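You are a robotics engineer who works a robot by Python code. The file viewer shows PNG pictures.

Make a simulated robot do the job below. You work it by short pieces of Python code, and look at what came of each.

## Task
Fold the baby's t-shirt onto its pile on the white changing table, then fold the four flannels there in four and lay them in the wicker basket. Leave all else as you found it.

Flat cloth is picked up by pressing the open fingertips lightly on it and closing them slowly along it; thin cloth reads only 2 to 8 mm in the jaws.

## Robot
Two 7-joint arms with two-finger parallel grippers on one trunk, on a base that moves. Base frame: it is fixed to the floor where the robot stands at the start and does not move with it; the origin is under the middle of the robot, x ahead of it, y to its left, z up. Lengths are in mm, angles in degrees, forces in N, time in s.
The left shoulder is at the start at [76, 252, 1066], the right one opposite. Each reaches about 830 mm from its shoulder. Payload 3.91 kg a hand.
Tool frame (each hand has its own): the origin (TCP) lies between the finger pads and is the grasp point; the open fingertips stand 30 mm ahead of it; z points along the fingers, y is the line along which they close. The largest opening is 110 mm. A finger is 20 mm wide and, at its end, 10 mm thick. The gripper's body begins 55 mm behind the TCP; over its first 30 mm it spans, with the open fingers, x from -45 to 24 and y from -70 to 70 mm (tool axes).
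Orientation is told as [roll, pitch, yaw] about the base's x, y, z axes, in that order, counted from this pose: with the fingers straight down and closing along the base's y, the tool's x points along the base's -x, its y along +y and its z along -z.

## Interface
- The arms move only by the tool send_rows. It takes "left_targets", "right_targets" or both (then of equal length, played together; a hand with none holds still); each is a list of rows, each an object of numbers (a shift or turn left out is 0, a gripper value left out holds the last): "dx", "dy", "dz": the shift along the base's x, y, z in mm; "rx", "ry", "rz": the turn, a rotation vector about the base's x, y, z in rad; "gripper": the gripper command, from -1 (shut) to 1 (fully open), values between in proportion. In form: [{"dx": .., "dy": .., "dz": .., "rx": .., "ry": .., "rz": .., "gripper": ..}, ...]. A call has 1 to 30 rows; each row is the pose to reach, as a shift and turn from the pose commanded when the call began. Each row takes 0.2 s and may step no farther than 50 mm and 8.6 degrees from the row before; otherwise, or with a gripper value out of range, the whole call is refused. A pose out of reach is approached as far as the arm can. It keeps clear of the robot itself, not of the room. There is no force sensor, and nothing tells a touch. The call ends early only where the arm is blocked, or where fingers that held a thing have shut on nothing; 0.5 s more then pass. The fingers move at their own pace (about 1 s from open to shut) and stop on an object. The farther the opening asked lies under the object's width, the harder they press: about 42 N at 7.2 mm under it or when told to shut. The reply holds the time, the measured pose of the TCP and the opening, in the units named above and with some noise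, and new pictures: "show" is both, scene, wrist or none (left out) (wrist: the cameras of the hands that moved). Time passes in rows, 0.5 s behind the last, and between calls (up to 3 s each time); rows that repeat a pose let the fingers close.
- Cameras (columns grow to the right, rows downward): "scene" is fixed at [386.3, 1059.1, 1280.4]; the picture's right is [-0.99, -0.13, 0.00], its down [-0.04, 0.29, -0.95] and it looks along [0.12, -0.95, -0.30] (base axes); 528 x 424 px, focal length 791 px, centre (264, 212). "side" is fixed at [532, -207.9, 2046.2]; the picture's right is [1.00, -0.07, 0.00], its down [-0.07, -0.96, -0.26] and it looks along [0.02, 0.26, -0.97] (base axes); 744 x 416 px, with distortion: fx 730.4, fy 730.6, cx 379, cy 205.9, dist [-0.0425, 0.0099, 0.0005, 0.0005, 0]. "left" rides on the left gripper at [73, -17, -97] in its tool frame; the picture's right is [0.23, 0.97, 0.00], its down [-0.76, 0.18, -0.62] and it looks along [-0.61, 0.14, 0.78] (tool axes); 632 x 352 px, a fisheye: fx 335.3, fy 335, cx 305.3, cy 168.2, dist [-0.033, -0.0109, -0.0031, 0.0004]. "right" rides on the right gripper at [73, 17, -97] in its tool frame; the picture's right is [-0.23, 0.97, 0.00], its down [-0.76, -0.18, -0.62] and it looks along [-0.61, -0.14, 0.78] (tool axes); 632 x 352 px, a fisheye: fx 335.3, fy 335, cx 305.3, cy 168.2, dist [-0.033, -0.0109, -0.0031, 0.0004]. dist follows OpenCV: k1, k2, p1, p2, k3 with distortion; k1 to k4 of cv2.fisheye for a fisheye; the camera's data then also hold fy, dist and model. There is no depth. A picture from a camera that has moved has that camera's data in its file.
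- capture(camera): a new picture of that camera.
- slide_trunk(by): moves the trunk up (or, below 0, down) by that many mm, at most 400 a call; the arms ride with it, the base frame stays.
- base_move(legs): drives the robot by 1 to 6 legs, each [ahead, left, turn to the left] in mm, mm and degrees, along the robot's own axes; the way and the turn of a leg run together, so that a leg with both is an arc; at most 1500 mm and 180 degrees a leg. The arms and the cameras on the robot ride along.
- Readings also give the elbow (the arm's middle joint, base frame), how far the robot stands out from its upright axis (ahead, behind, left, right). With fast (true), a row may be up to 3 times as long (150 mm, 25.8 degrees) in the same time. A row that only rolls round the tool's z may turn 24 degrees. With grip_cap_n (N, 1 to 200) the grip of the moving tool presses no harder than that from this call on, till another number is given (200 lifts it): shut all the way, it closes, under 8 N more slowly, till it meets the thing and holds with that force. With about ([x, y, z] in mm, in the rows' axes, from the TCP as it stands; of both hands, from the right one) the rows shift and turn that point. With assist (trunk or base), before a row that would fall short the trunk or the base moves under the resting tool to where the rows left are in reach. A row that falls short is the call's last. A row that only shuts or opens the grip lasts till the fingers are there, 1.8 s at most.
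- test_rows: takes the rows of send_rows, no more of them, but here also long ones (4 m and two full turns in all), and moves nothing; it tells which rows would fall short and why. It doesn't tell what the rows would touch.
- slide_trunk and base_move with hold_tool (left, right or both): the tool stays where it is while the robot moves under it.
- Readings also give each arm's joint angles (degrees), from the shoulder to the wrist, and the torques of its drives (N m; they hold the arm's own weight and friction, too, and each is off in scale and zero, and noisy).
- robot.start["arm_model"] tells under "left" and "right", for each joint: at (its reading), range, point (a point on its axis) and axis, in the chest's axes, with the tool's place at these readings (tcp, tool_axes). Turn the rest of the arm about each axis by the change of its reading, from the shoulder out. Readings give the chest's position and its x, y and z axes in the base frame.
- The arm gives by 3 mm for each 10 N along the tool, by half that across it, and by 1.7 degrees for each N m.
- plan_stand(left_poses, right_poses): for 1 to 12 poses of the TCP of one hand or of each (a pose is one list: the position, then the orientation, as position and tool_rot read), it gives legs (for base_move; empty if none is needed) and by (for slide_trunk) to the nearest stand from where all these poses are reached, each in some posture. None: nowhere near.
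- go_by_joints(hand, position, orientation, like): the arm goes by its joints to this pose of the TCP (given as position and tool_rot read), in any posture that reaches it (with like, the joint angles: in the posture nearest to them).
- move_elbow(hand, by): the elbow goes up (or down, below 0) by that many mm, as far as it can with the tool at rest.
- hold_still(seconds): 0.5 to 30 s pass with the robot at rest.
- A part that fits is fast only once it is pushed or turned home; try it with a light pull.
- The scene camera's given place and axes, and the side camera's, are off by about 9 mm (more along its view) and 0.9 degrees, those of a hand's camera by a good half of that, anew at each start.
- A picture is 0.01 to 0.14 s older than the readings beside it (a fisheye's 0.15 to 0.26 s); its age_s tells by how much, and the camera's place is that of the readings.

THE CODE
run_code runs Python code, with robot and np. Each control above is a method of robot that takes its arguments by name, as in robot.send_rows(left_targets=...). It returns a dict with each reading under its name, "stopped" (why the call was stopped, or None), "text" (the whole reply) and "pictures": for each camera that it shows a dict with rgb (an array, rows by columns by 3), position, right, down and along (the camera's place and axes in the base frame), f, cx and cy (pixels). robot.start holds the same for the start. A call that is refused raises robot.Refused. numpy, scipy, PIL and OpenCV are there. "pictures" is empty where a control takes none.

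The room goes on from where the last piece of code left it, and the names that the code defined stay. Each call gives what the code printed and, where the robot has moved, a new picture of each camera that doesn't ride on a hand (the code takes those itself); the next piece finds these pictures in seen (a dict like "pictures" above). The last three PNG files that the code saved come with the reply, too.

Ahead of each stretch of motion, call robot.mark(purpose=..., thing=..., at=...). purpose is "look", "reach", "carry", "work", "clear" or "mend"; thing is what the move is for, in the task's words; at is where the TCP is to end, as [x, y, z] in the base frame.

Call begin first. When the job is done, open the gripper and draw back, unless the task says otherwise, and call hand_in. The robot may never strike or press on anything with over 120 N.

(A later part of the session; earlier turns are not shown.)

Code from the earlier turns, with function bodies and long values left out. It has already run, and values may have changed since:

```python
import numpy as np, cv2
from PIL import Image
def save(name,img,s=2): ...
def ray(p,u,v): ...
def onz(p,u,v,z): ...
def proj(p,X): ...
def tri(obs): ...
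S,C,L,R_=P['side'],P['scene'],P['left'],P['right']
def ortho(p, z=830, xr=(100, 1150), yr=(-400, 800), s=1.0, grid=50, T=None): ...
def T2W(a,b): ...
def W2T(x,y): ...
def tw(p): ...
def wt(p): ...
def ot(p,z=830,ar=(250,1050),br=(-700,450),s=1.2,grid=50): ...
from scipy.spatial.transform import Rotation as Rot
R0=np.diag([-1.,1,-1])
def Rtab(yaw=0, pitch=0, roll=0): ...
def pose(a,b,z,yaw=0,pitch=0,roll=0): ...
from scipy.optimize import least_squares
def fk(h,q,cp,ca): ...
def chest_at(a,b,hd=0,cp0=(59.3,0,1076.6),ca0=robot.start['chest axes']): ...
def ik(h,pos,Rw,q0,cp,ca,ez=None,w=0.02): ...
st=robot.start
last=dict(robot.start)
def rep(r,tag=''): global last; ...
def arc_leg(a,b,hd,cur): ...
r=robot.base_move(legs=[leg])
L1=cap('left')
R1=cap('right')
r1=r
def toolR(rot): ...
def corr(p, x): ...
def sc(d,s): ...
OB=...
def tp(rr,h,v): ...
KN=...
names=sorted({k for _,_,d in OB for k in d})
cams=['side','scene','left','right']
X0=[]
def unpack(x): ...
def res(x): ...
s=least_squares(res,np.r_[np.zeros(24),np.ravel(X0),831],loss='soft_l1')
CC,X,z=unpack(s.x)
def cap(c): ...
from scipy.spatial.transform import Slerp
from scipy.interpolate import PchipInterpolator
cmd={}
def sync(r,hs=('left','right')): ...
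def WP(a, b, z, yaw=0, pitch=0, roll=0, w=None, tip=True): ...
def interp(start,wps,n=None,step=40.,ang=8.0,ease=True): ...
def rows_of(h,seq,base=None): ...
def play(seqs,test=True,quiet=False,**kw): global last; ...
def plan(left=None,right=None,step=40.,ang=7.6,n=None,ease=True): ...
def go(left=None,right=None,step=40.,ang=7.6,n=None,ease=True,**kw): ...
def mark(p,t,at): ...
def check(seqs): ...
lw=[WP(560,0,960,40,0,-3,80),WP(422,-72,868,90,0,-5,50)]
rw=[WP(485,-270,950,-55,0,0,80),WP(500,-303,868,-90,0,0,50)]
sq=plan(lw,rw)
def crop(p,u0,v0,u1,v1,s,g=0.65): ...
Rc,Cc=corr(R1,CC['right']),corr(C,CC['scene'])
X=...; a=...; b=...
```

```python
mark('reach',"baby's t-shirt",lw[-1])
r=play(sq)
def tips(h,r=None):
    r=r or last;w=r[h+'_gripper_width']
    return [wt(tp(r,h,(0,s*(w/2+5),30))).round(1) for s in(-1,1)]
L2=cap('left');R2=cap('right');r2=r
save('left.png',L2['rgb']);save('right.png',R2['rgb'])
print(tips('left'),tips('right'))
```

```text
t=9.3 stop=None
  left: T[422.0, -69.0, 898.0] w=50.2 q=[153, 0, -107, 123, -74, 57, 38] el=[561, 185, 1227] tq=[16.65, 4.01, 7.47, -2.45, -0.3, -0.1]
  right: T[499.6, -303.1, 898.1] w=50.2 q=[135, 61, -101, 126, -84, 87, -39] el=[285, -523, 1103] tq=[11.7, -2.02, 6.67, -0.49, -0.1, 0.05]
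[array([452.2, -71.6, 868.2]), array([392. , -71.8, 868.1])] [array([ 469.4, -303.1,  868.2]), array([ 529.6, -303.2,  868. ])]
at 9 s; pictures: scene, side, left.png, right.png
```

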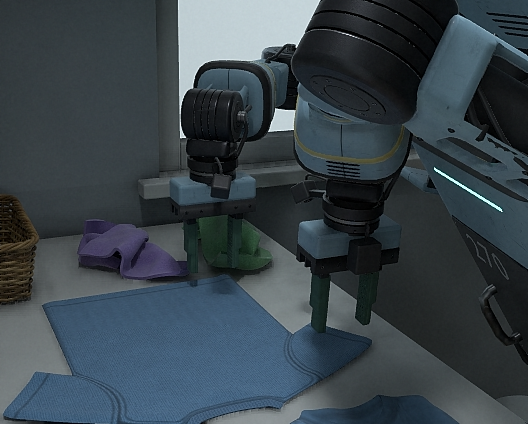

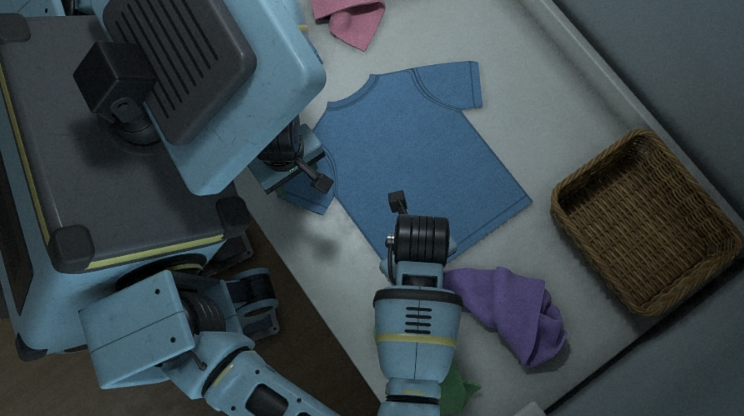

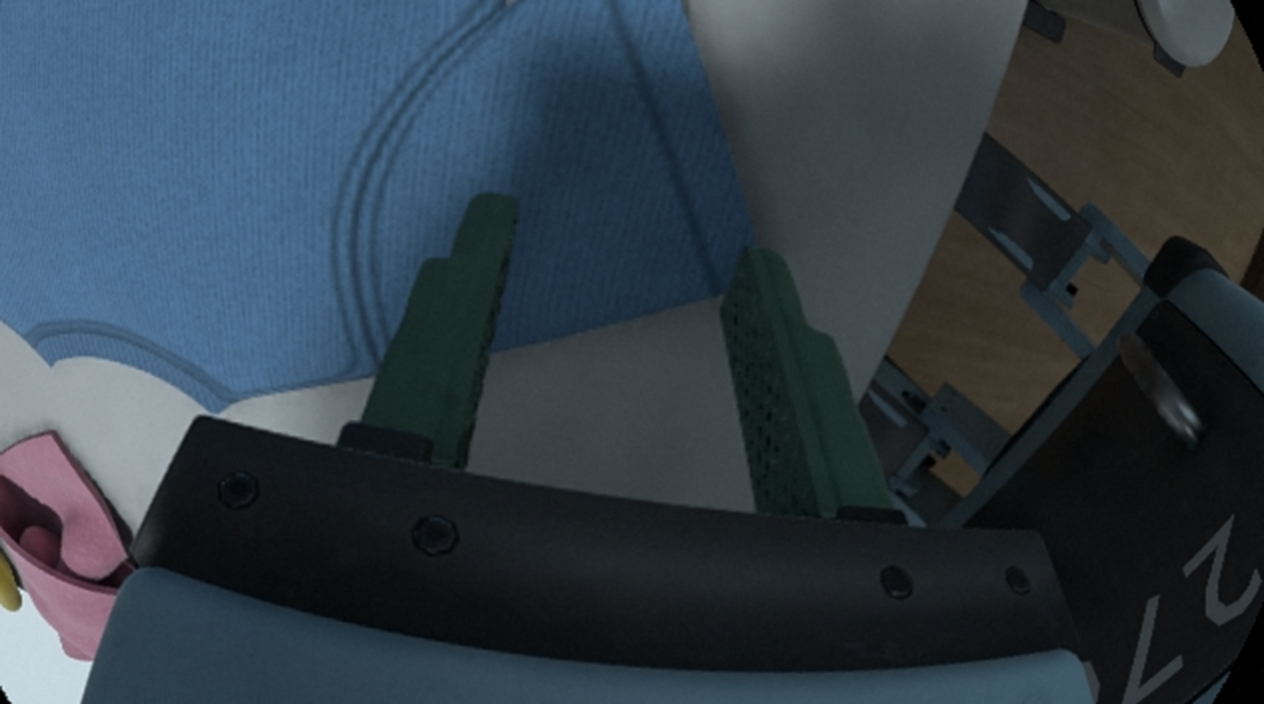

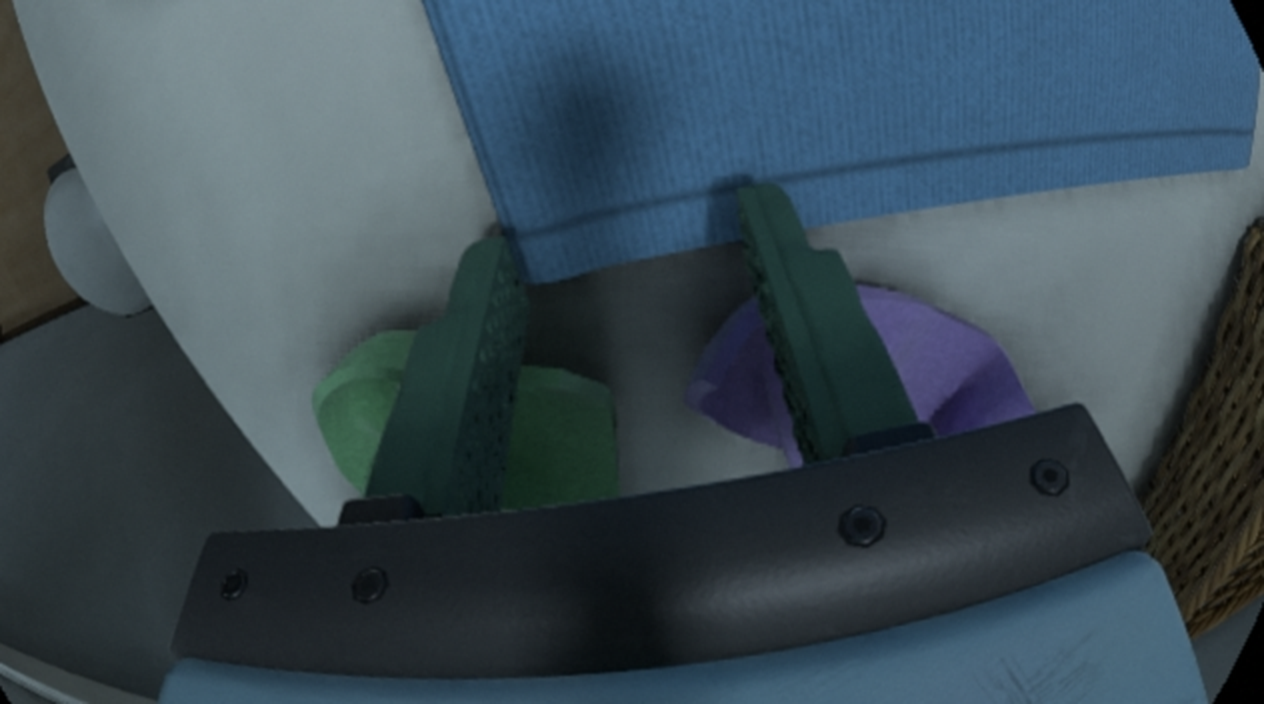

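```python
def raw(c): return robot.capture(camera=c)['pictures'][c]
L2r,R2r=raw('left'),raw('right')
OB+= [('left',L2r,sc(dict(apN=(508,6),coN=(214,413),coF=(52,366),pk=(52,432)),2)),('right',R2r,sc(dict(hemN=(529,284),hemF=(1249,165)),2))]
KN+= [('scene',C,tp(r2,'left',(-10,-30,30)),(319.5,333),2),('scene',C,tp(r2,'left',(-10,30,30)),(363,325),2),('scene',C,tp(r2,'right',(10,30,30)),(193,286),2)]
s=least_squares(res,s.x,loss='soft_l1')
CC,X,z=unpack(s.x);print(z,np.sqrt(np.mean(s.fun**2)))
for c in cams: print(c,CC[c].round(2))
for n,x in zip(names,X): print(n,wt(x).round(1))
for c,p,d in OB[-2:]:
    for n,uv in d.items(): print(c,n,wt(onz(corr(p,CC[c]),*uv,z)).round(1))
print('right only',wt(tri([(corr(R1,CC['right']),178.75,112.75),(corr(R2r,CC['right']),264.25,141.75)])[0]).round(1))
print('left only',wt(tri([(corr(L,CC['left']),439.25,79.75),(corr(L2r,CC['left']),25.75,182.75)])[0]).round(1),wt(tri([(corr(L,CC['left']),425.75,2.25),(corr(L2r,CC['left']),106.75,206.25)])[0]).round(1))
Image.fromarray(crop(seen['scene'],150,230,410,380,5)).save('z1.png')
```

```text
841.1610210495852 0.9192020259887732
side [-2.24 -1.1  -2.99  0.15 -0.89 -0.28]
scene [ 0.1  -4.66 24.95  0.    0.49 -0.94]
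left [-2.55 -2.82 -4.22  0.31 -0.19  0.03]
right [-3.9  -2.2  -0.13 -0.64 -0.14  0.25]
apF [ 734.8 -119.9  841.1]
apN [ 461.8 -120.4  840.9]
coF [643.1  30.5 840.9]
coN [550.8  30.8 840.9]
hemF [ 733.9 -323.9  840.9]
hemN [ 466.1 -324.4  841.5]
pk [661.7  77.  838. ]
slFh [815.5 -60.3 841. ]
slFl [ 771.6 -136.7  841.5]
slNh [381.9 -63.1 841.3]
slNl [ 425.6 -135.6  841.7]
tc [ 333.  -601.6  839.1]
left apN [ 461.4 -120.6  841.2]
left coN [550.1  28.9 841.2]
left coF [638.5  29.2 841.2]
left pk [655.9  71.9 841.2]
right hemN [ 466.3 -324.5  841.2]
right hemF [ 733.5 -323.3  841.2]
right only [ 466.1 -324.9  840.6]
left only [644.4  32.4 837.4] [552.1  31.6 838.4]
at 9 s; pictures: z1.png
```

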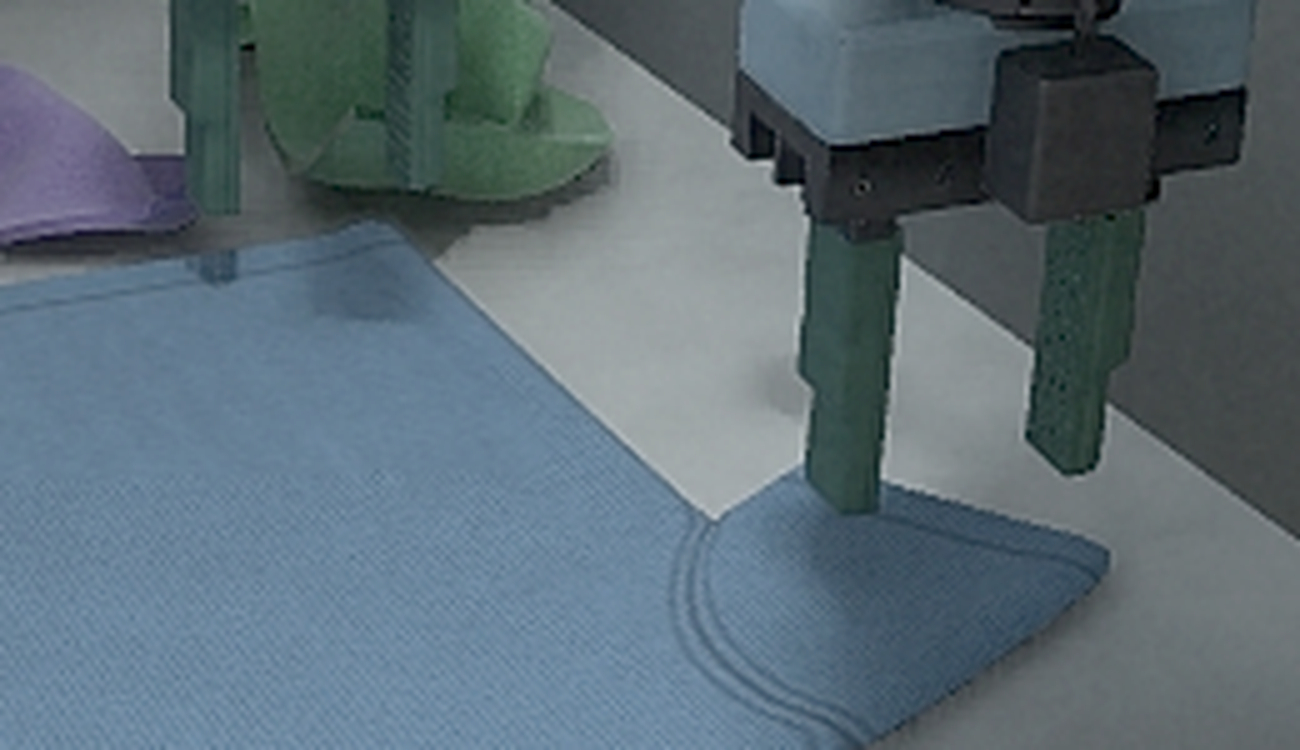

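```python
def cap(c):
    p=raw(c);q=corr(p,CC[c]);q['raw']=p;return q
def jac(h,r):
    q=np.array(r[h+'_joint angles'],float);p0,_,_=fk(h,q,r['chest position'],r['chest axes']);J=[]
    for i in range(7):
        d=q.copy();d[i]+=0.05;J.append((fk(h,d,r['chest position'],r['chest axes'])[0]-p0)/np.radians(0.05)/1000)
    return np.array(J)
def force(h,r,r0):
    J=jac(h,r);dt=np.array(r[h+'_joint torques'])-np.array(r0[h+'_joint torques'])
    return -(J[:4,2]@dt[:4])/(J[:4,2]@J[:4,2])
def tipz(h,r=None): return float(tp(r or last,h,(0,0,30))[2])
mark('reach',"baby's t-shirt",WP(424,-73,838,90,0,-5))
ra=go([WP(424,-73,845,90,0,-3,50)],[WP(503,-304,845,-90,0,0,50)],n=3)
print(tipz('left'),tipz('right'))
zz={'left':845,'right':845}
for i in range(3):
    zz={h:zz[h]-3 for h in zz}
    r=go([WP(424,-73,zz['left'],90,0,-3,50)],[WP(503,-304,zz['right'],-90,0,0,50)],n=1,quiet=True)
    F={h:force(h,r,ra) for h in zz}
    print(zz,[(round(tipz(h),1),round(F[h],1),r[h+'_joint torques'][:4]) for h in zz])
    if max(F.values())>5: break
save('left.png',cap('left')['rgb']);save('right.png',cap('right')['rgb'])
Image.fromarray(crop(cap('scene'),150,230,410,380,5)).save('z1.png')
```

```text
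t=10.3 stop=None
  left: T[423.7, -71.4, 874.9] w=50.2 q=[150, -2, -109, 121, -75, 57, 38] el=[563, 170, 1214] tq=[17.63, 4.1, 7.58, -1.85, -0.2, -0.13]
  right: T[503.3, -304.2, 875.1] w=50.2 q=[132, 61, -102, 125, -88, 85, -39] el=[289, -523, 1093] tq=[11.57, -0.84, 6.88, 0.16, -0.12, -0.09]
844.9411139573627 845.1005940003381
{'left': 842, 'right': 842} [(842.8, np.float64(1.9), [16.83, 4.15, 7.17, -1.83]), (842.6, np.float64(1.1), [11.74, -1.28, 5.9, 0.32])]
{'left': 839, 'right': 839} [(842.4, np.float64(14.8), [13.38, 1.92, 4.29, -1.22]), (842.2, np.float64(8.4), [8.79, -0.94, 4.22, 0.43])]
at 11 s; pictures: scene, side, left.png, right.png, z1.png
```

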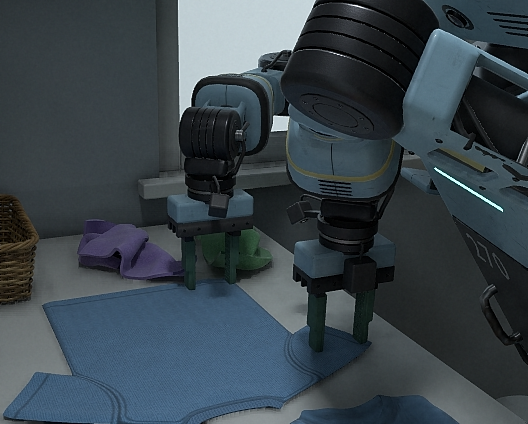

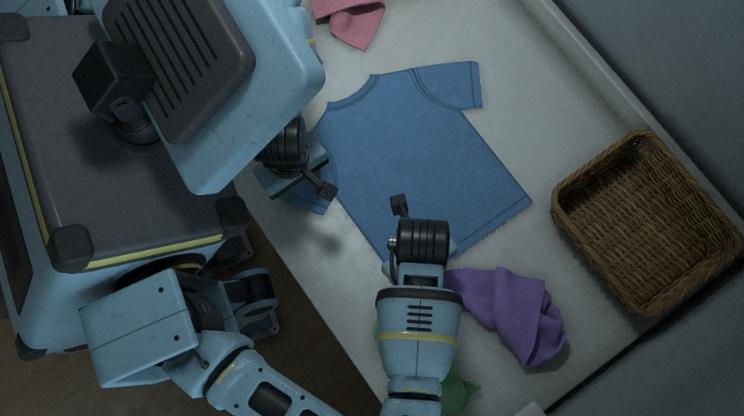

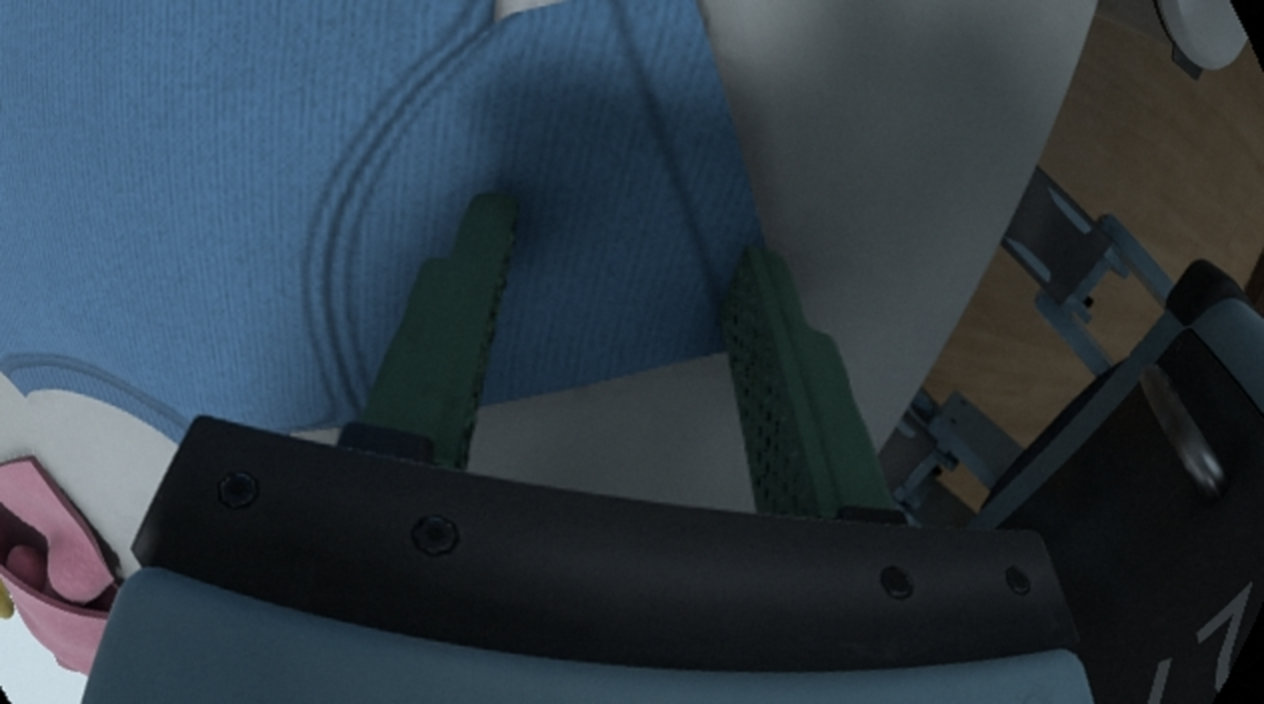

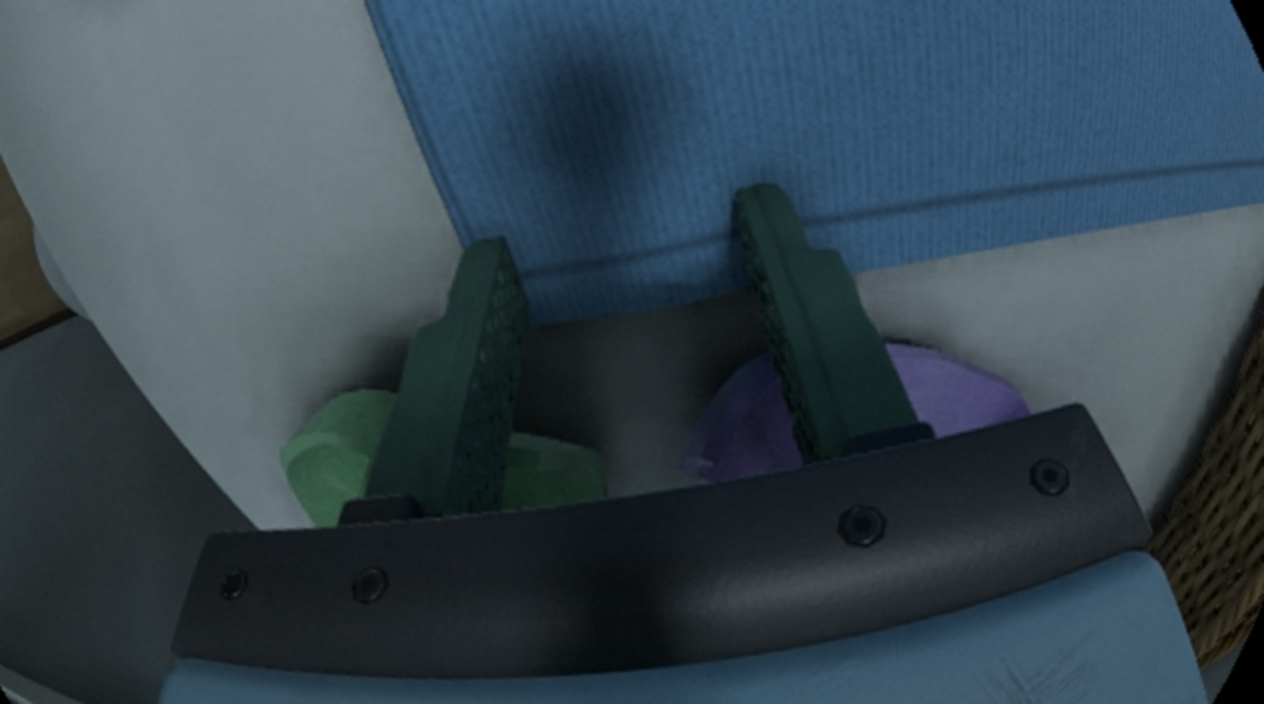

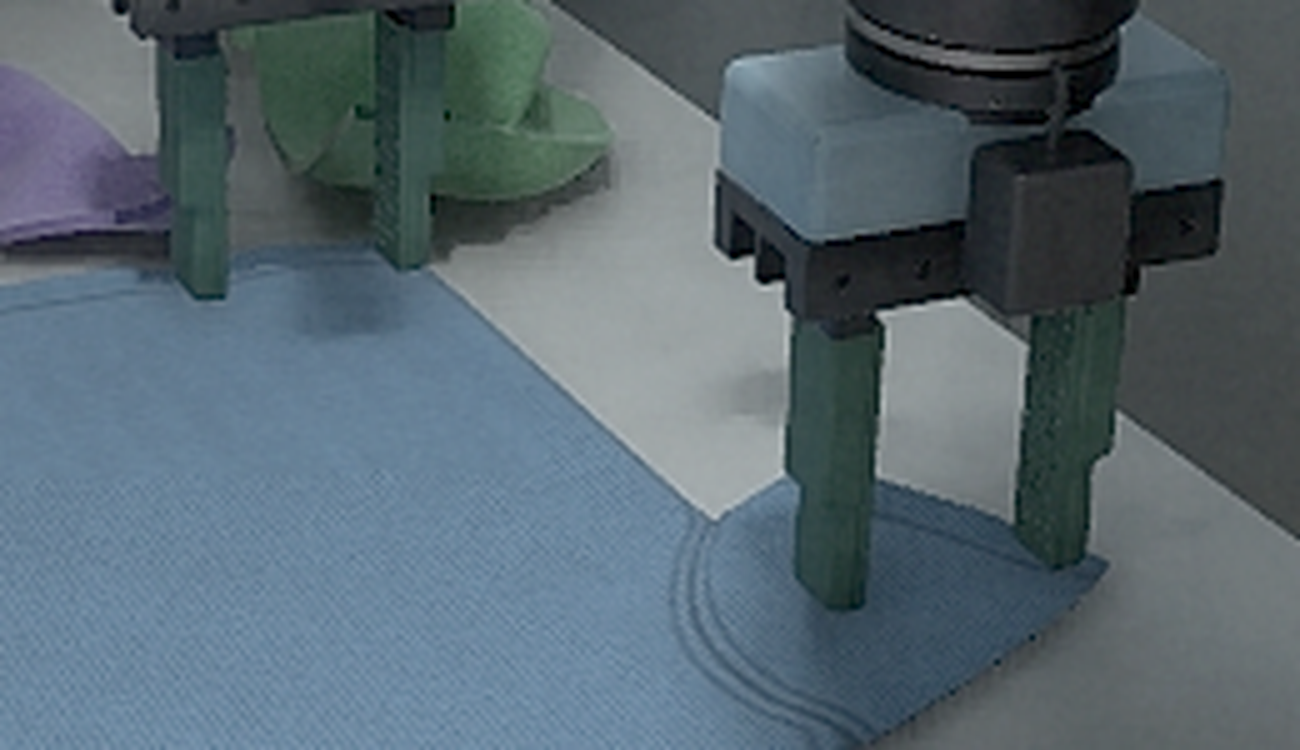

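```python
ZT=842.
mark('work',"baby's t-shirt",WP(446,-73,840,90,0,-3))
r=go([WP(446,-73,840.3,90,0,-3,0)],[WP(525,-304,840.3,-90,0,0,0)],n=7,ease=False)
def look(sc_box=(100,200,420,400),s=4,hands=('left','right')):
    global PL,PR,PC,PS
    PC=cap('scene');PS=cap('side');PL=cap('left');PR=cap('right')
    if 'left' in hands: Image.fromarray(crop(PL,0,0,632,352,2,0.8)).save('left.png')
    if 'right' in hands: Image.fromarray(crop(PR,0,0,632,352,2,0.8)).save('right.png')
    if sc_box: Image.fromarray(crop(PC,*sc_box,s)).save('z1.png')
look()
```

```text
t=12.9 stop=None
  left: T[445.3, -71.1, 872.5] w=3.0 q=[149, 0, -110, 119, -75, 58, 34] el=[571, 181, 1207] tq=[17.04, 3.81, 5.53, -1.92, -0.34, 0.15]
  right: T[524.6, -303.3, 872.8] w=3.8 q=[131, 58, -101, 121, -88, 84, -41] el=[303, -516, 1091] tq=[11.98, -1.19, 6.0, -0.45, -0.29, -0.16]
at 13 s; pictures: scene, side, left.png, right.png, z1.png
```

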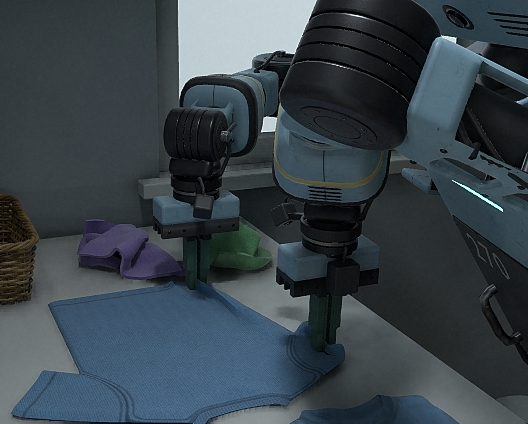

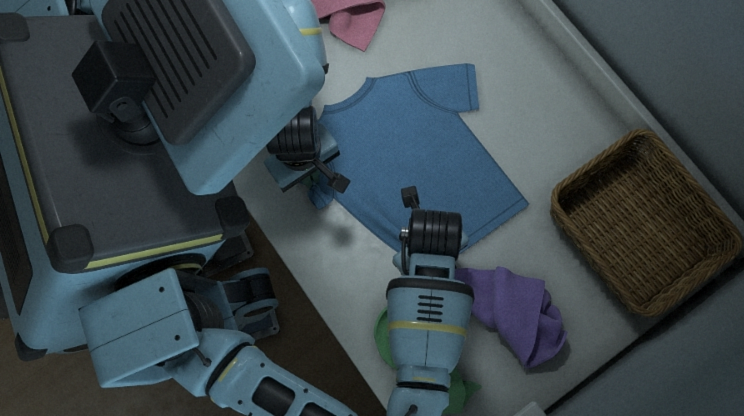

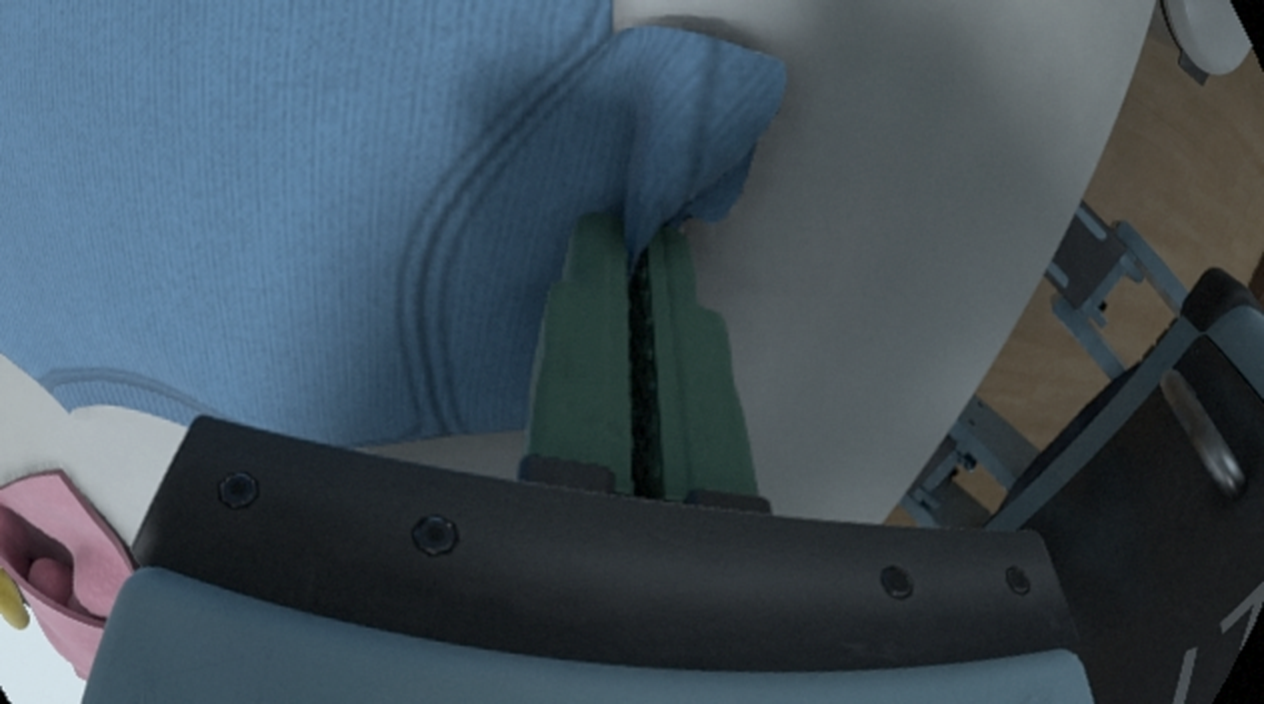

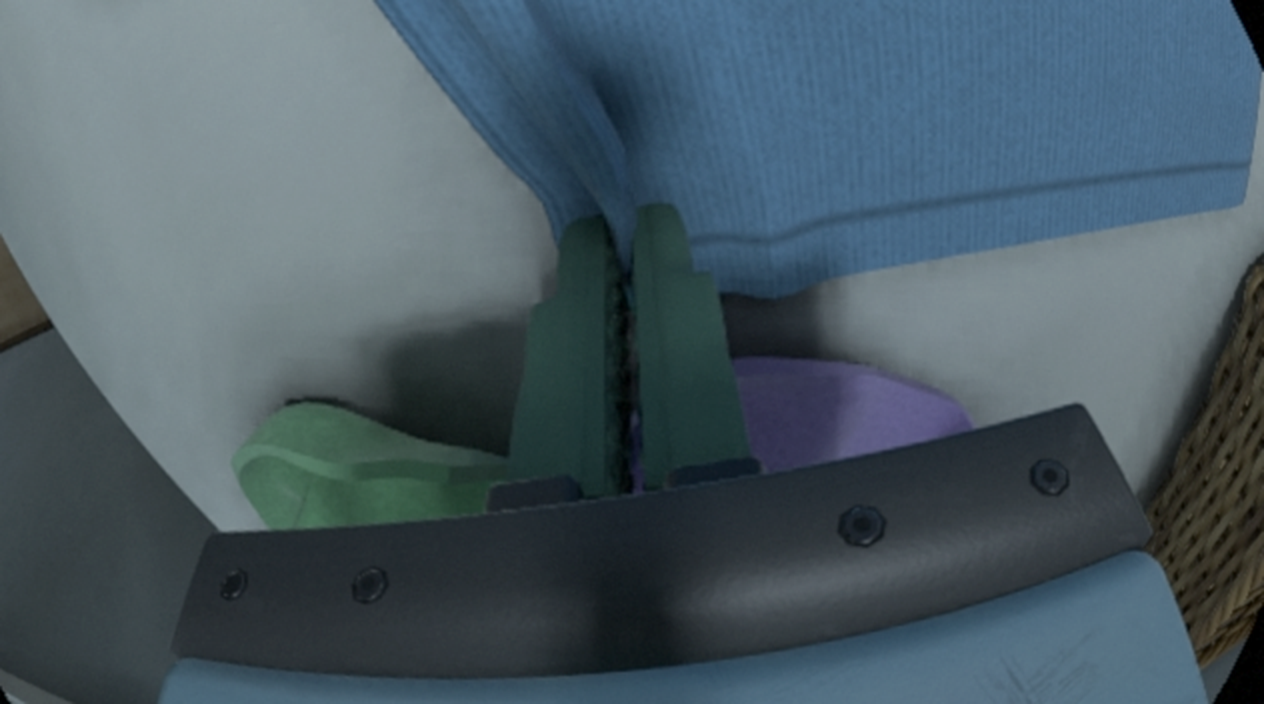

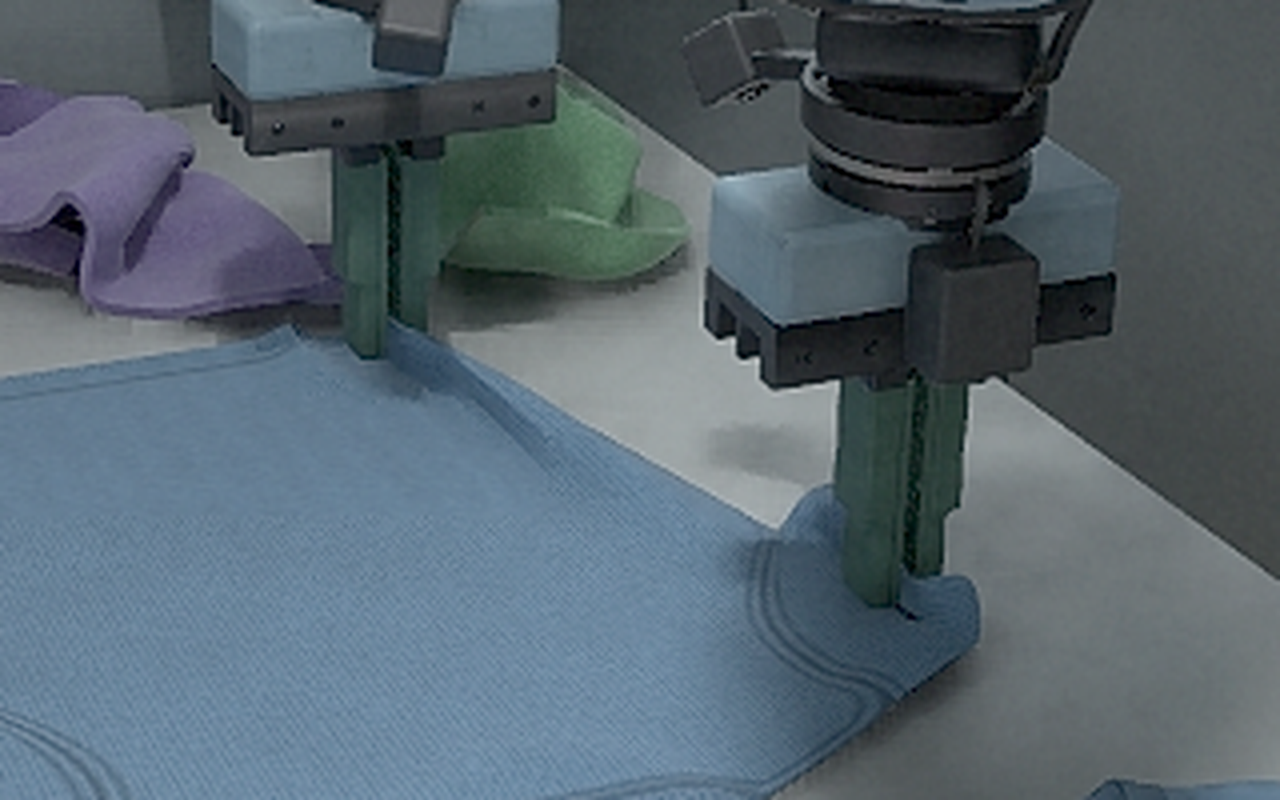

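```python
def lagged(seq,w0):
    # the gripper answers sooner than the arm: give it its orders one row later
    ws=[w0]+[s[2] for s in seq];return [[s[0],s[1],w] for s,w in zip(seq+[seq[-1]],ws)]
mark('mend',"baby's t-shirt",WP(485,-304,850,-90))
s1=lagged(interp(cmd['right'],[WP(497,-304,841,-90,0,0,54)],5,ease=False),0)
s2=interp(s1[-1],[WP(497,-304,850,-90,0,0,54),WP(480,-304,850,-90,0,0,24)],3)
r=play({'right':s1+s2})
look(hands=('right',))
Image.fromarray(ot(PR,z=ZT,ar=(400,620),br=(-400,-200),s=4,grid=20)).save('o1.png')
```

```text
t=15.3 stop=None
  left: T[445.3, -71.2, 872.5] w=3.0 q=[149, 0, -111, 119, -76, 58, 34] el=[571, 181, 1207] tq=[17.29, 3.45, 5.6, -2.15, -0.49, 0.1]
  right: T[479.7, -304.1, 880.2] w=23.9 q=[133, 64, -102, 130, -88, 86, -38] el=[269, -529, 1093] tq=[11.09, -1.55, 6.56, -0.14, 0.03, 0.01]
at 15 s; pictures: scene, side, right.png, z1.png, o1.png
```

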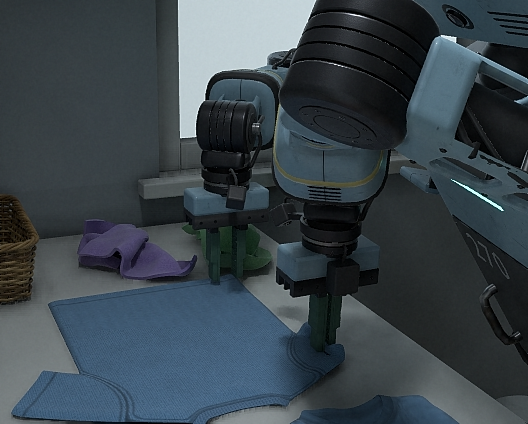

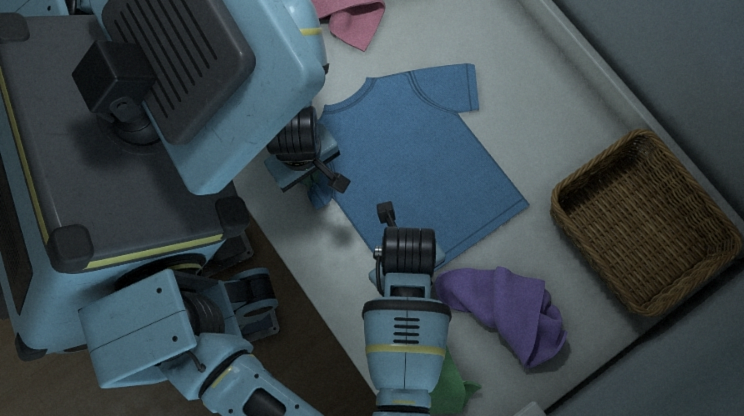

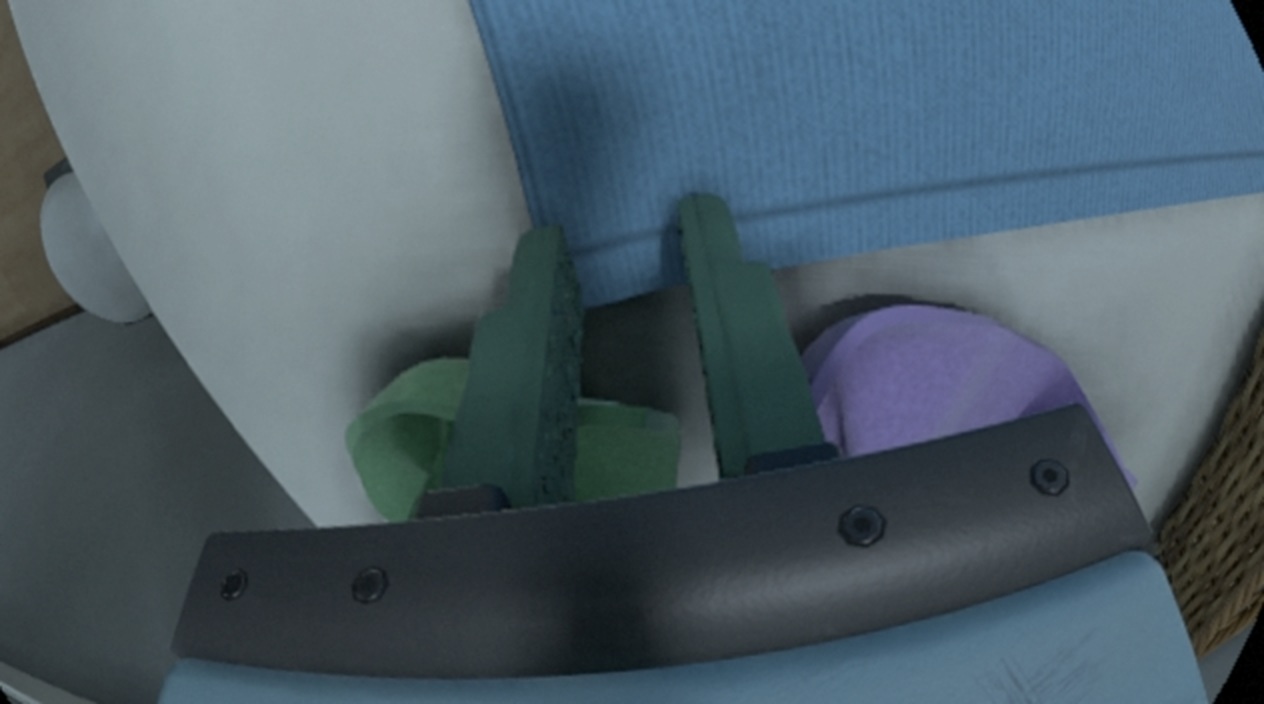

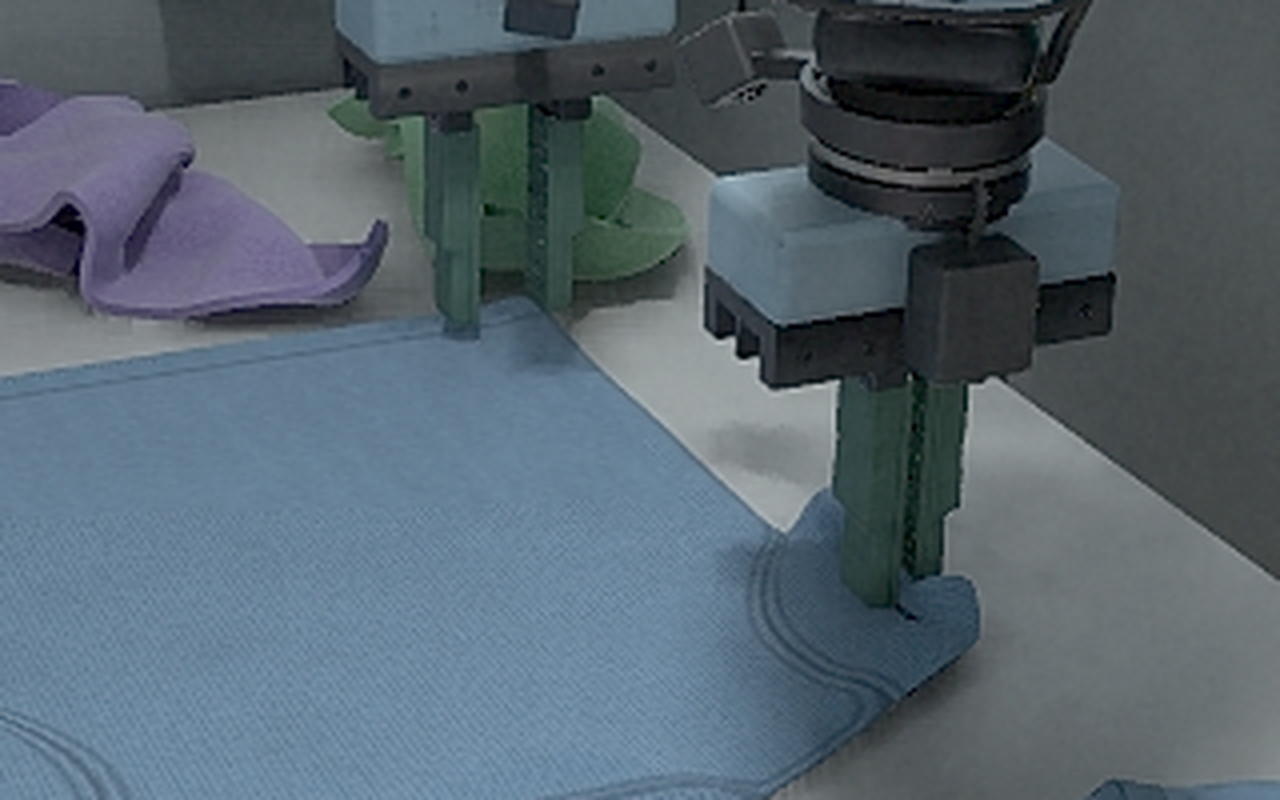

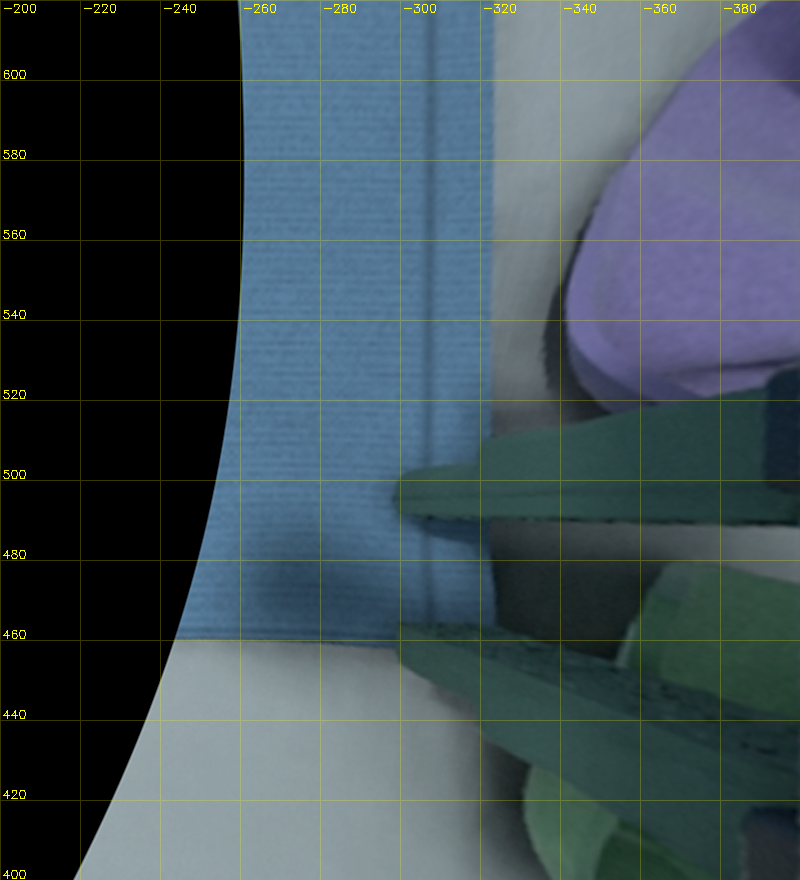

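```python
mark('work',"baby's t-shirt",WP(488,-305,840,-90))
s1=interp(cmd['right'],[WP(478,-306,840.3,-90,0,0,24)],2)
s2=lagged(interp(s1[-1],[WP(488,-306,840.3,-90,0,0,0)],4,ease=False),24)
r=play({'right':s1+s2})
look(hands=('right',))
Image.fromarray(ot(PS,z=ZT,ar=(330,900),br=(-400,150),s=2)).save('o1.png')
```

```text
t=17.3 stop=None
  left: T[445.3, -71.2, 872.5] w=3.0 q=[149, 0, -111, 119, -76, 58, 34] el=[571, 181, 1207] tq=[16.59, 3.59, 5.83, -2.07, -0.36, 0.09]
  right: T[487.9, -306.0, 872.5] w=3.0 q=[132, 63, -102, 128, -89, 85, -38] el=[273, -528, 1089] tq=[10.46, -1.05, 5.38, 0.16, 0.08, -0.18]
at 17 s; pictures: scene, side, right.png, z1.png, o1.png
```

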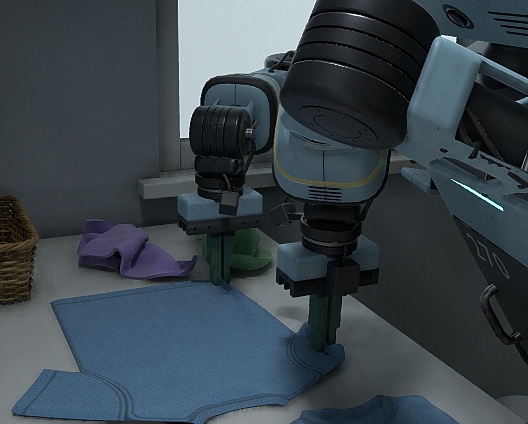

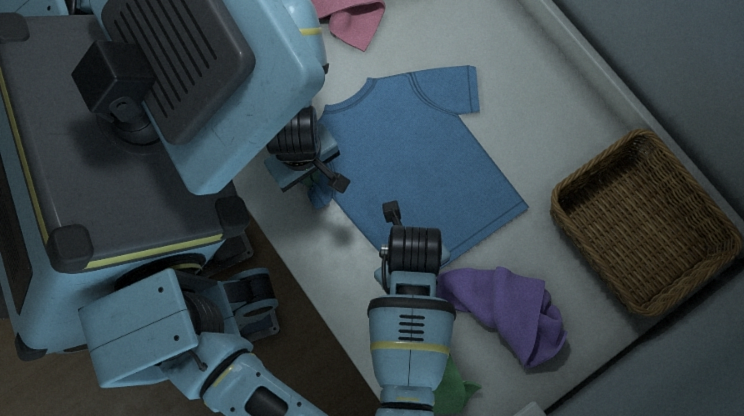

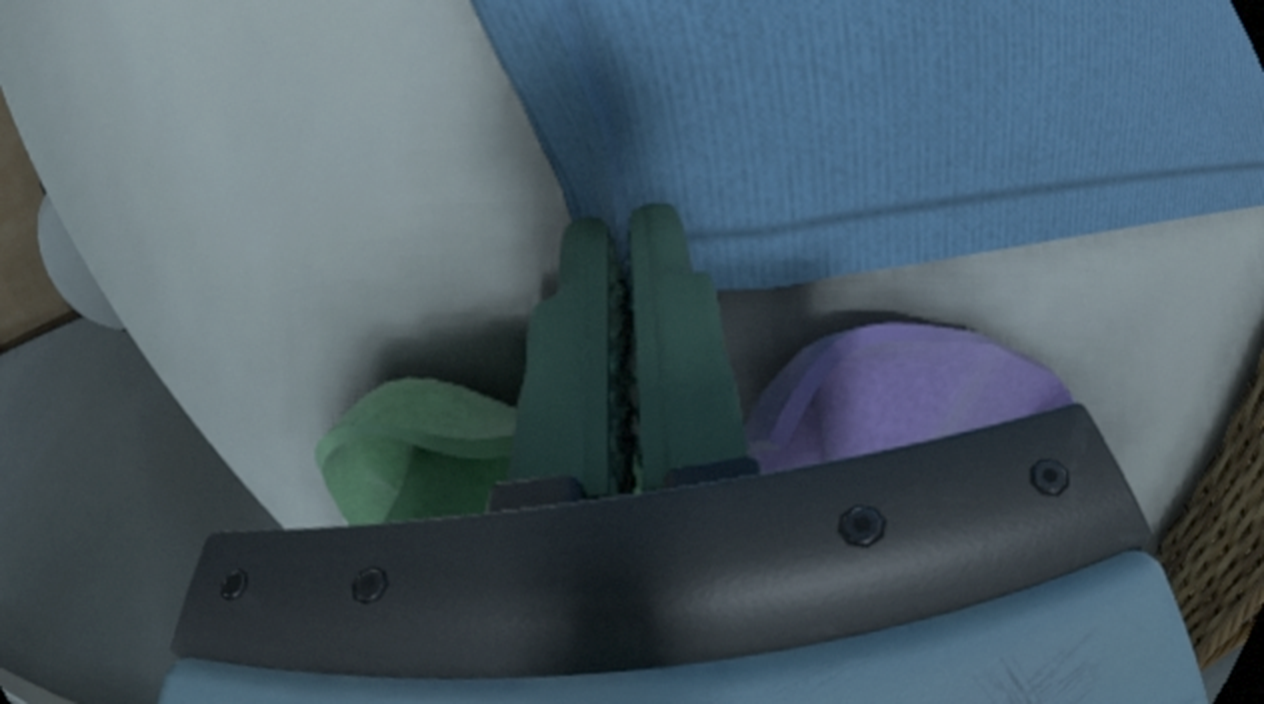

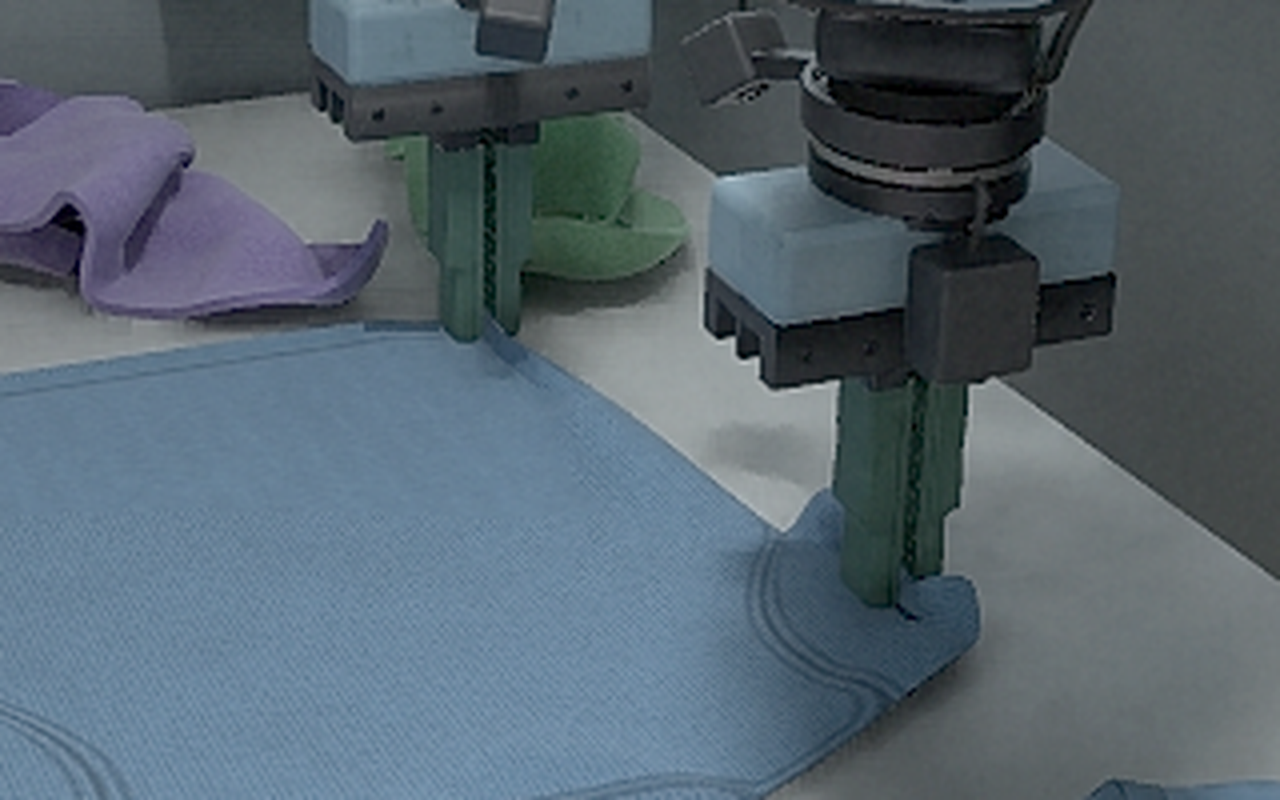

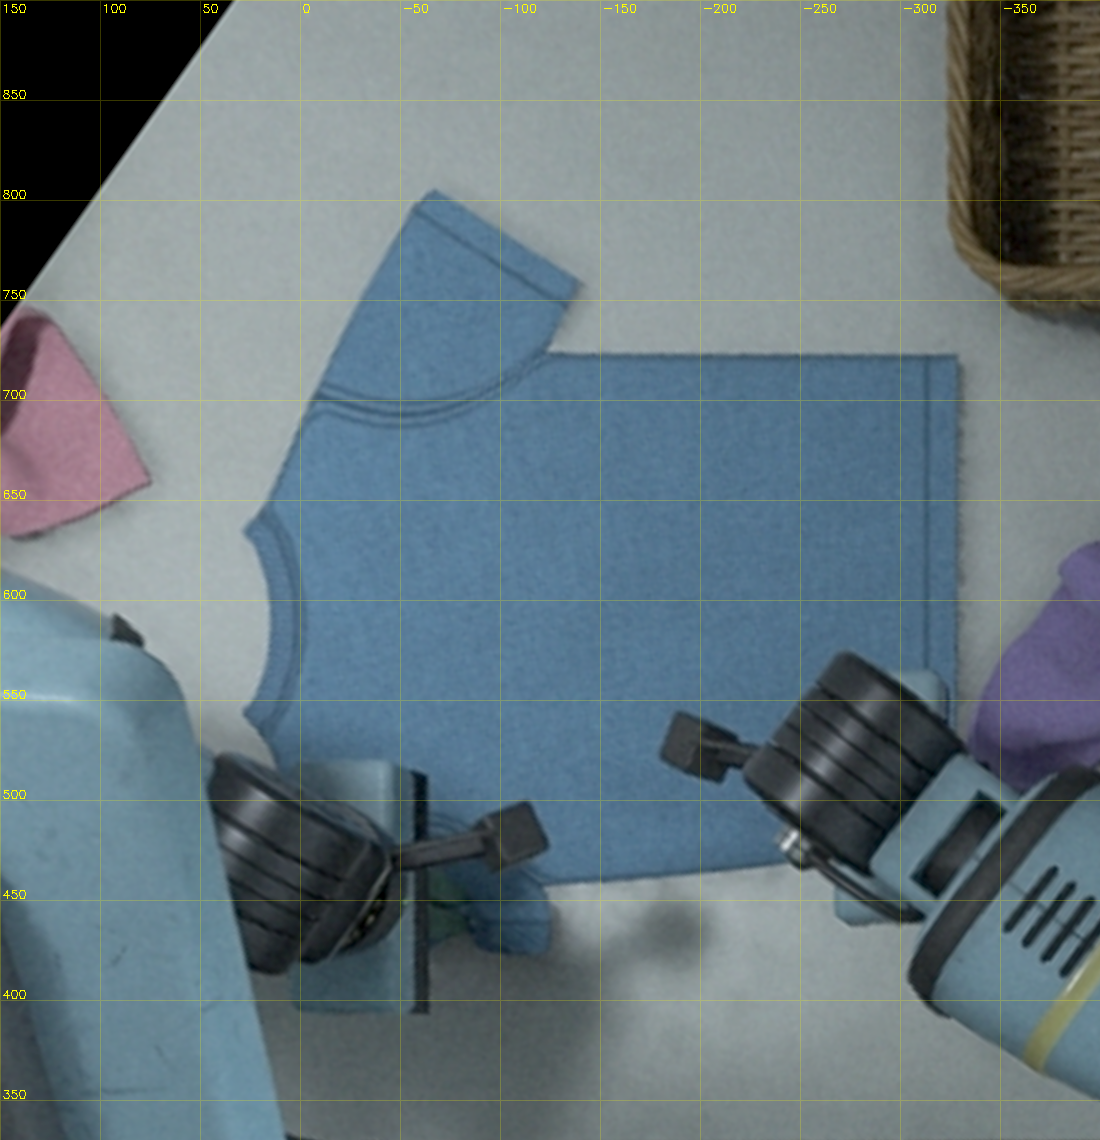

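```python
def arc(a0,a1,b0,b1,z0,z1,hgt,yaw,p0,p1,roll=0,n=12,w=0):
    out=[]
    for i in range(1,n+1):
        t=i/n;th=np.pi*t
        out.append(WP((a0+a1)/2-(a1-a0)/2*np.cos(th),b0+(b1-b0)*t,z0+(z1-z0)*t+hgt*np.sin(th),yaw,p0+(p1-p0)*t,roll,w))
    return out
sq={'left':arc(446,586,-73,-73,842,858,58,90,0,-32,-3),'right':arc(488,542,-306,-307,842,856,22,-90,0,-32,0)}
check(sq)
mark('work',"baby's t-shirt",sq['left'][-1])
r=play(sq)
look()
```

```text
left 12 err 0.0 q [128, 10, -103, 76, -49, 85, -15] elbow b 194.0 244.0 z 1094.0 end [ 613.  230. 1094.]
right 12 err 0.0 q [128, 39, -103, 89, -66, 107, -54] elbow b -524.0 -457.0 z 1090.0 end [ 393. -457. 1090.]
every row is in reach
 t=20.2 stop=None
  left: T[601.4, -71.1, 882.9] w=3.0 q=[128, 10, -104, 77, -49, 84, -15] el=[613, 229, 1096] tq=[27.32, 1.16, 9.24, -0.79, 0.65, 0.04]
  right: T[557.3, -306.6, 881.3] w=3.0 q=[130, 39, -106, 89, -65, 105, -54] el=[394, -456, 1099] tq=[17.49, -0.12, 6.8, -0.78, 0.17, 0.38]
at 20 s; pictures: scene, side, left.png, right.png, z1.png
```

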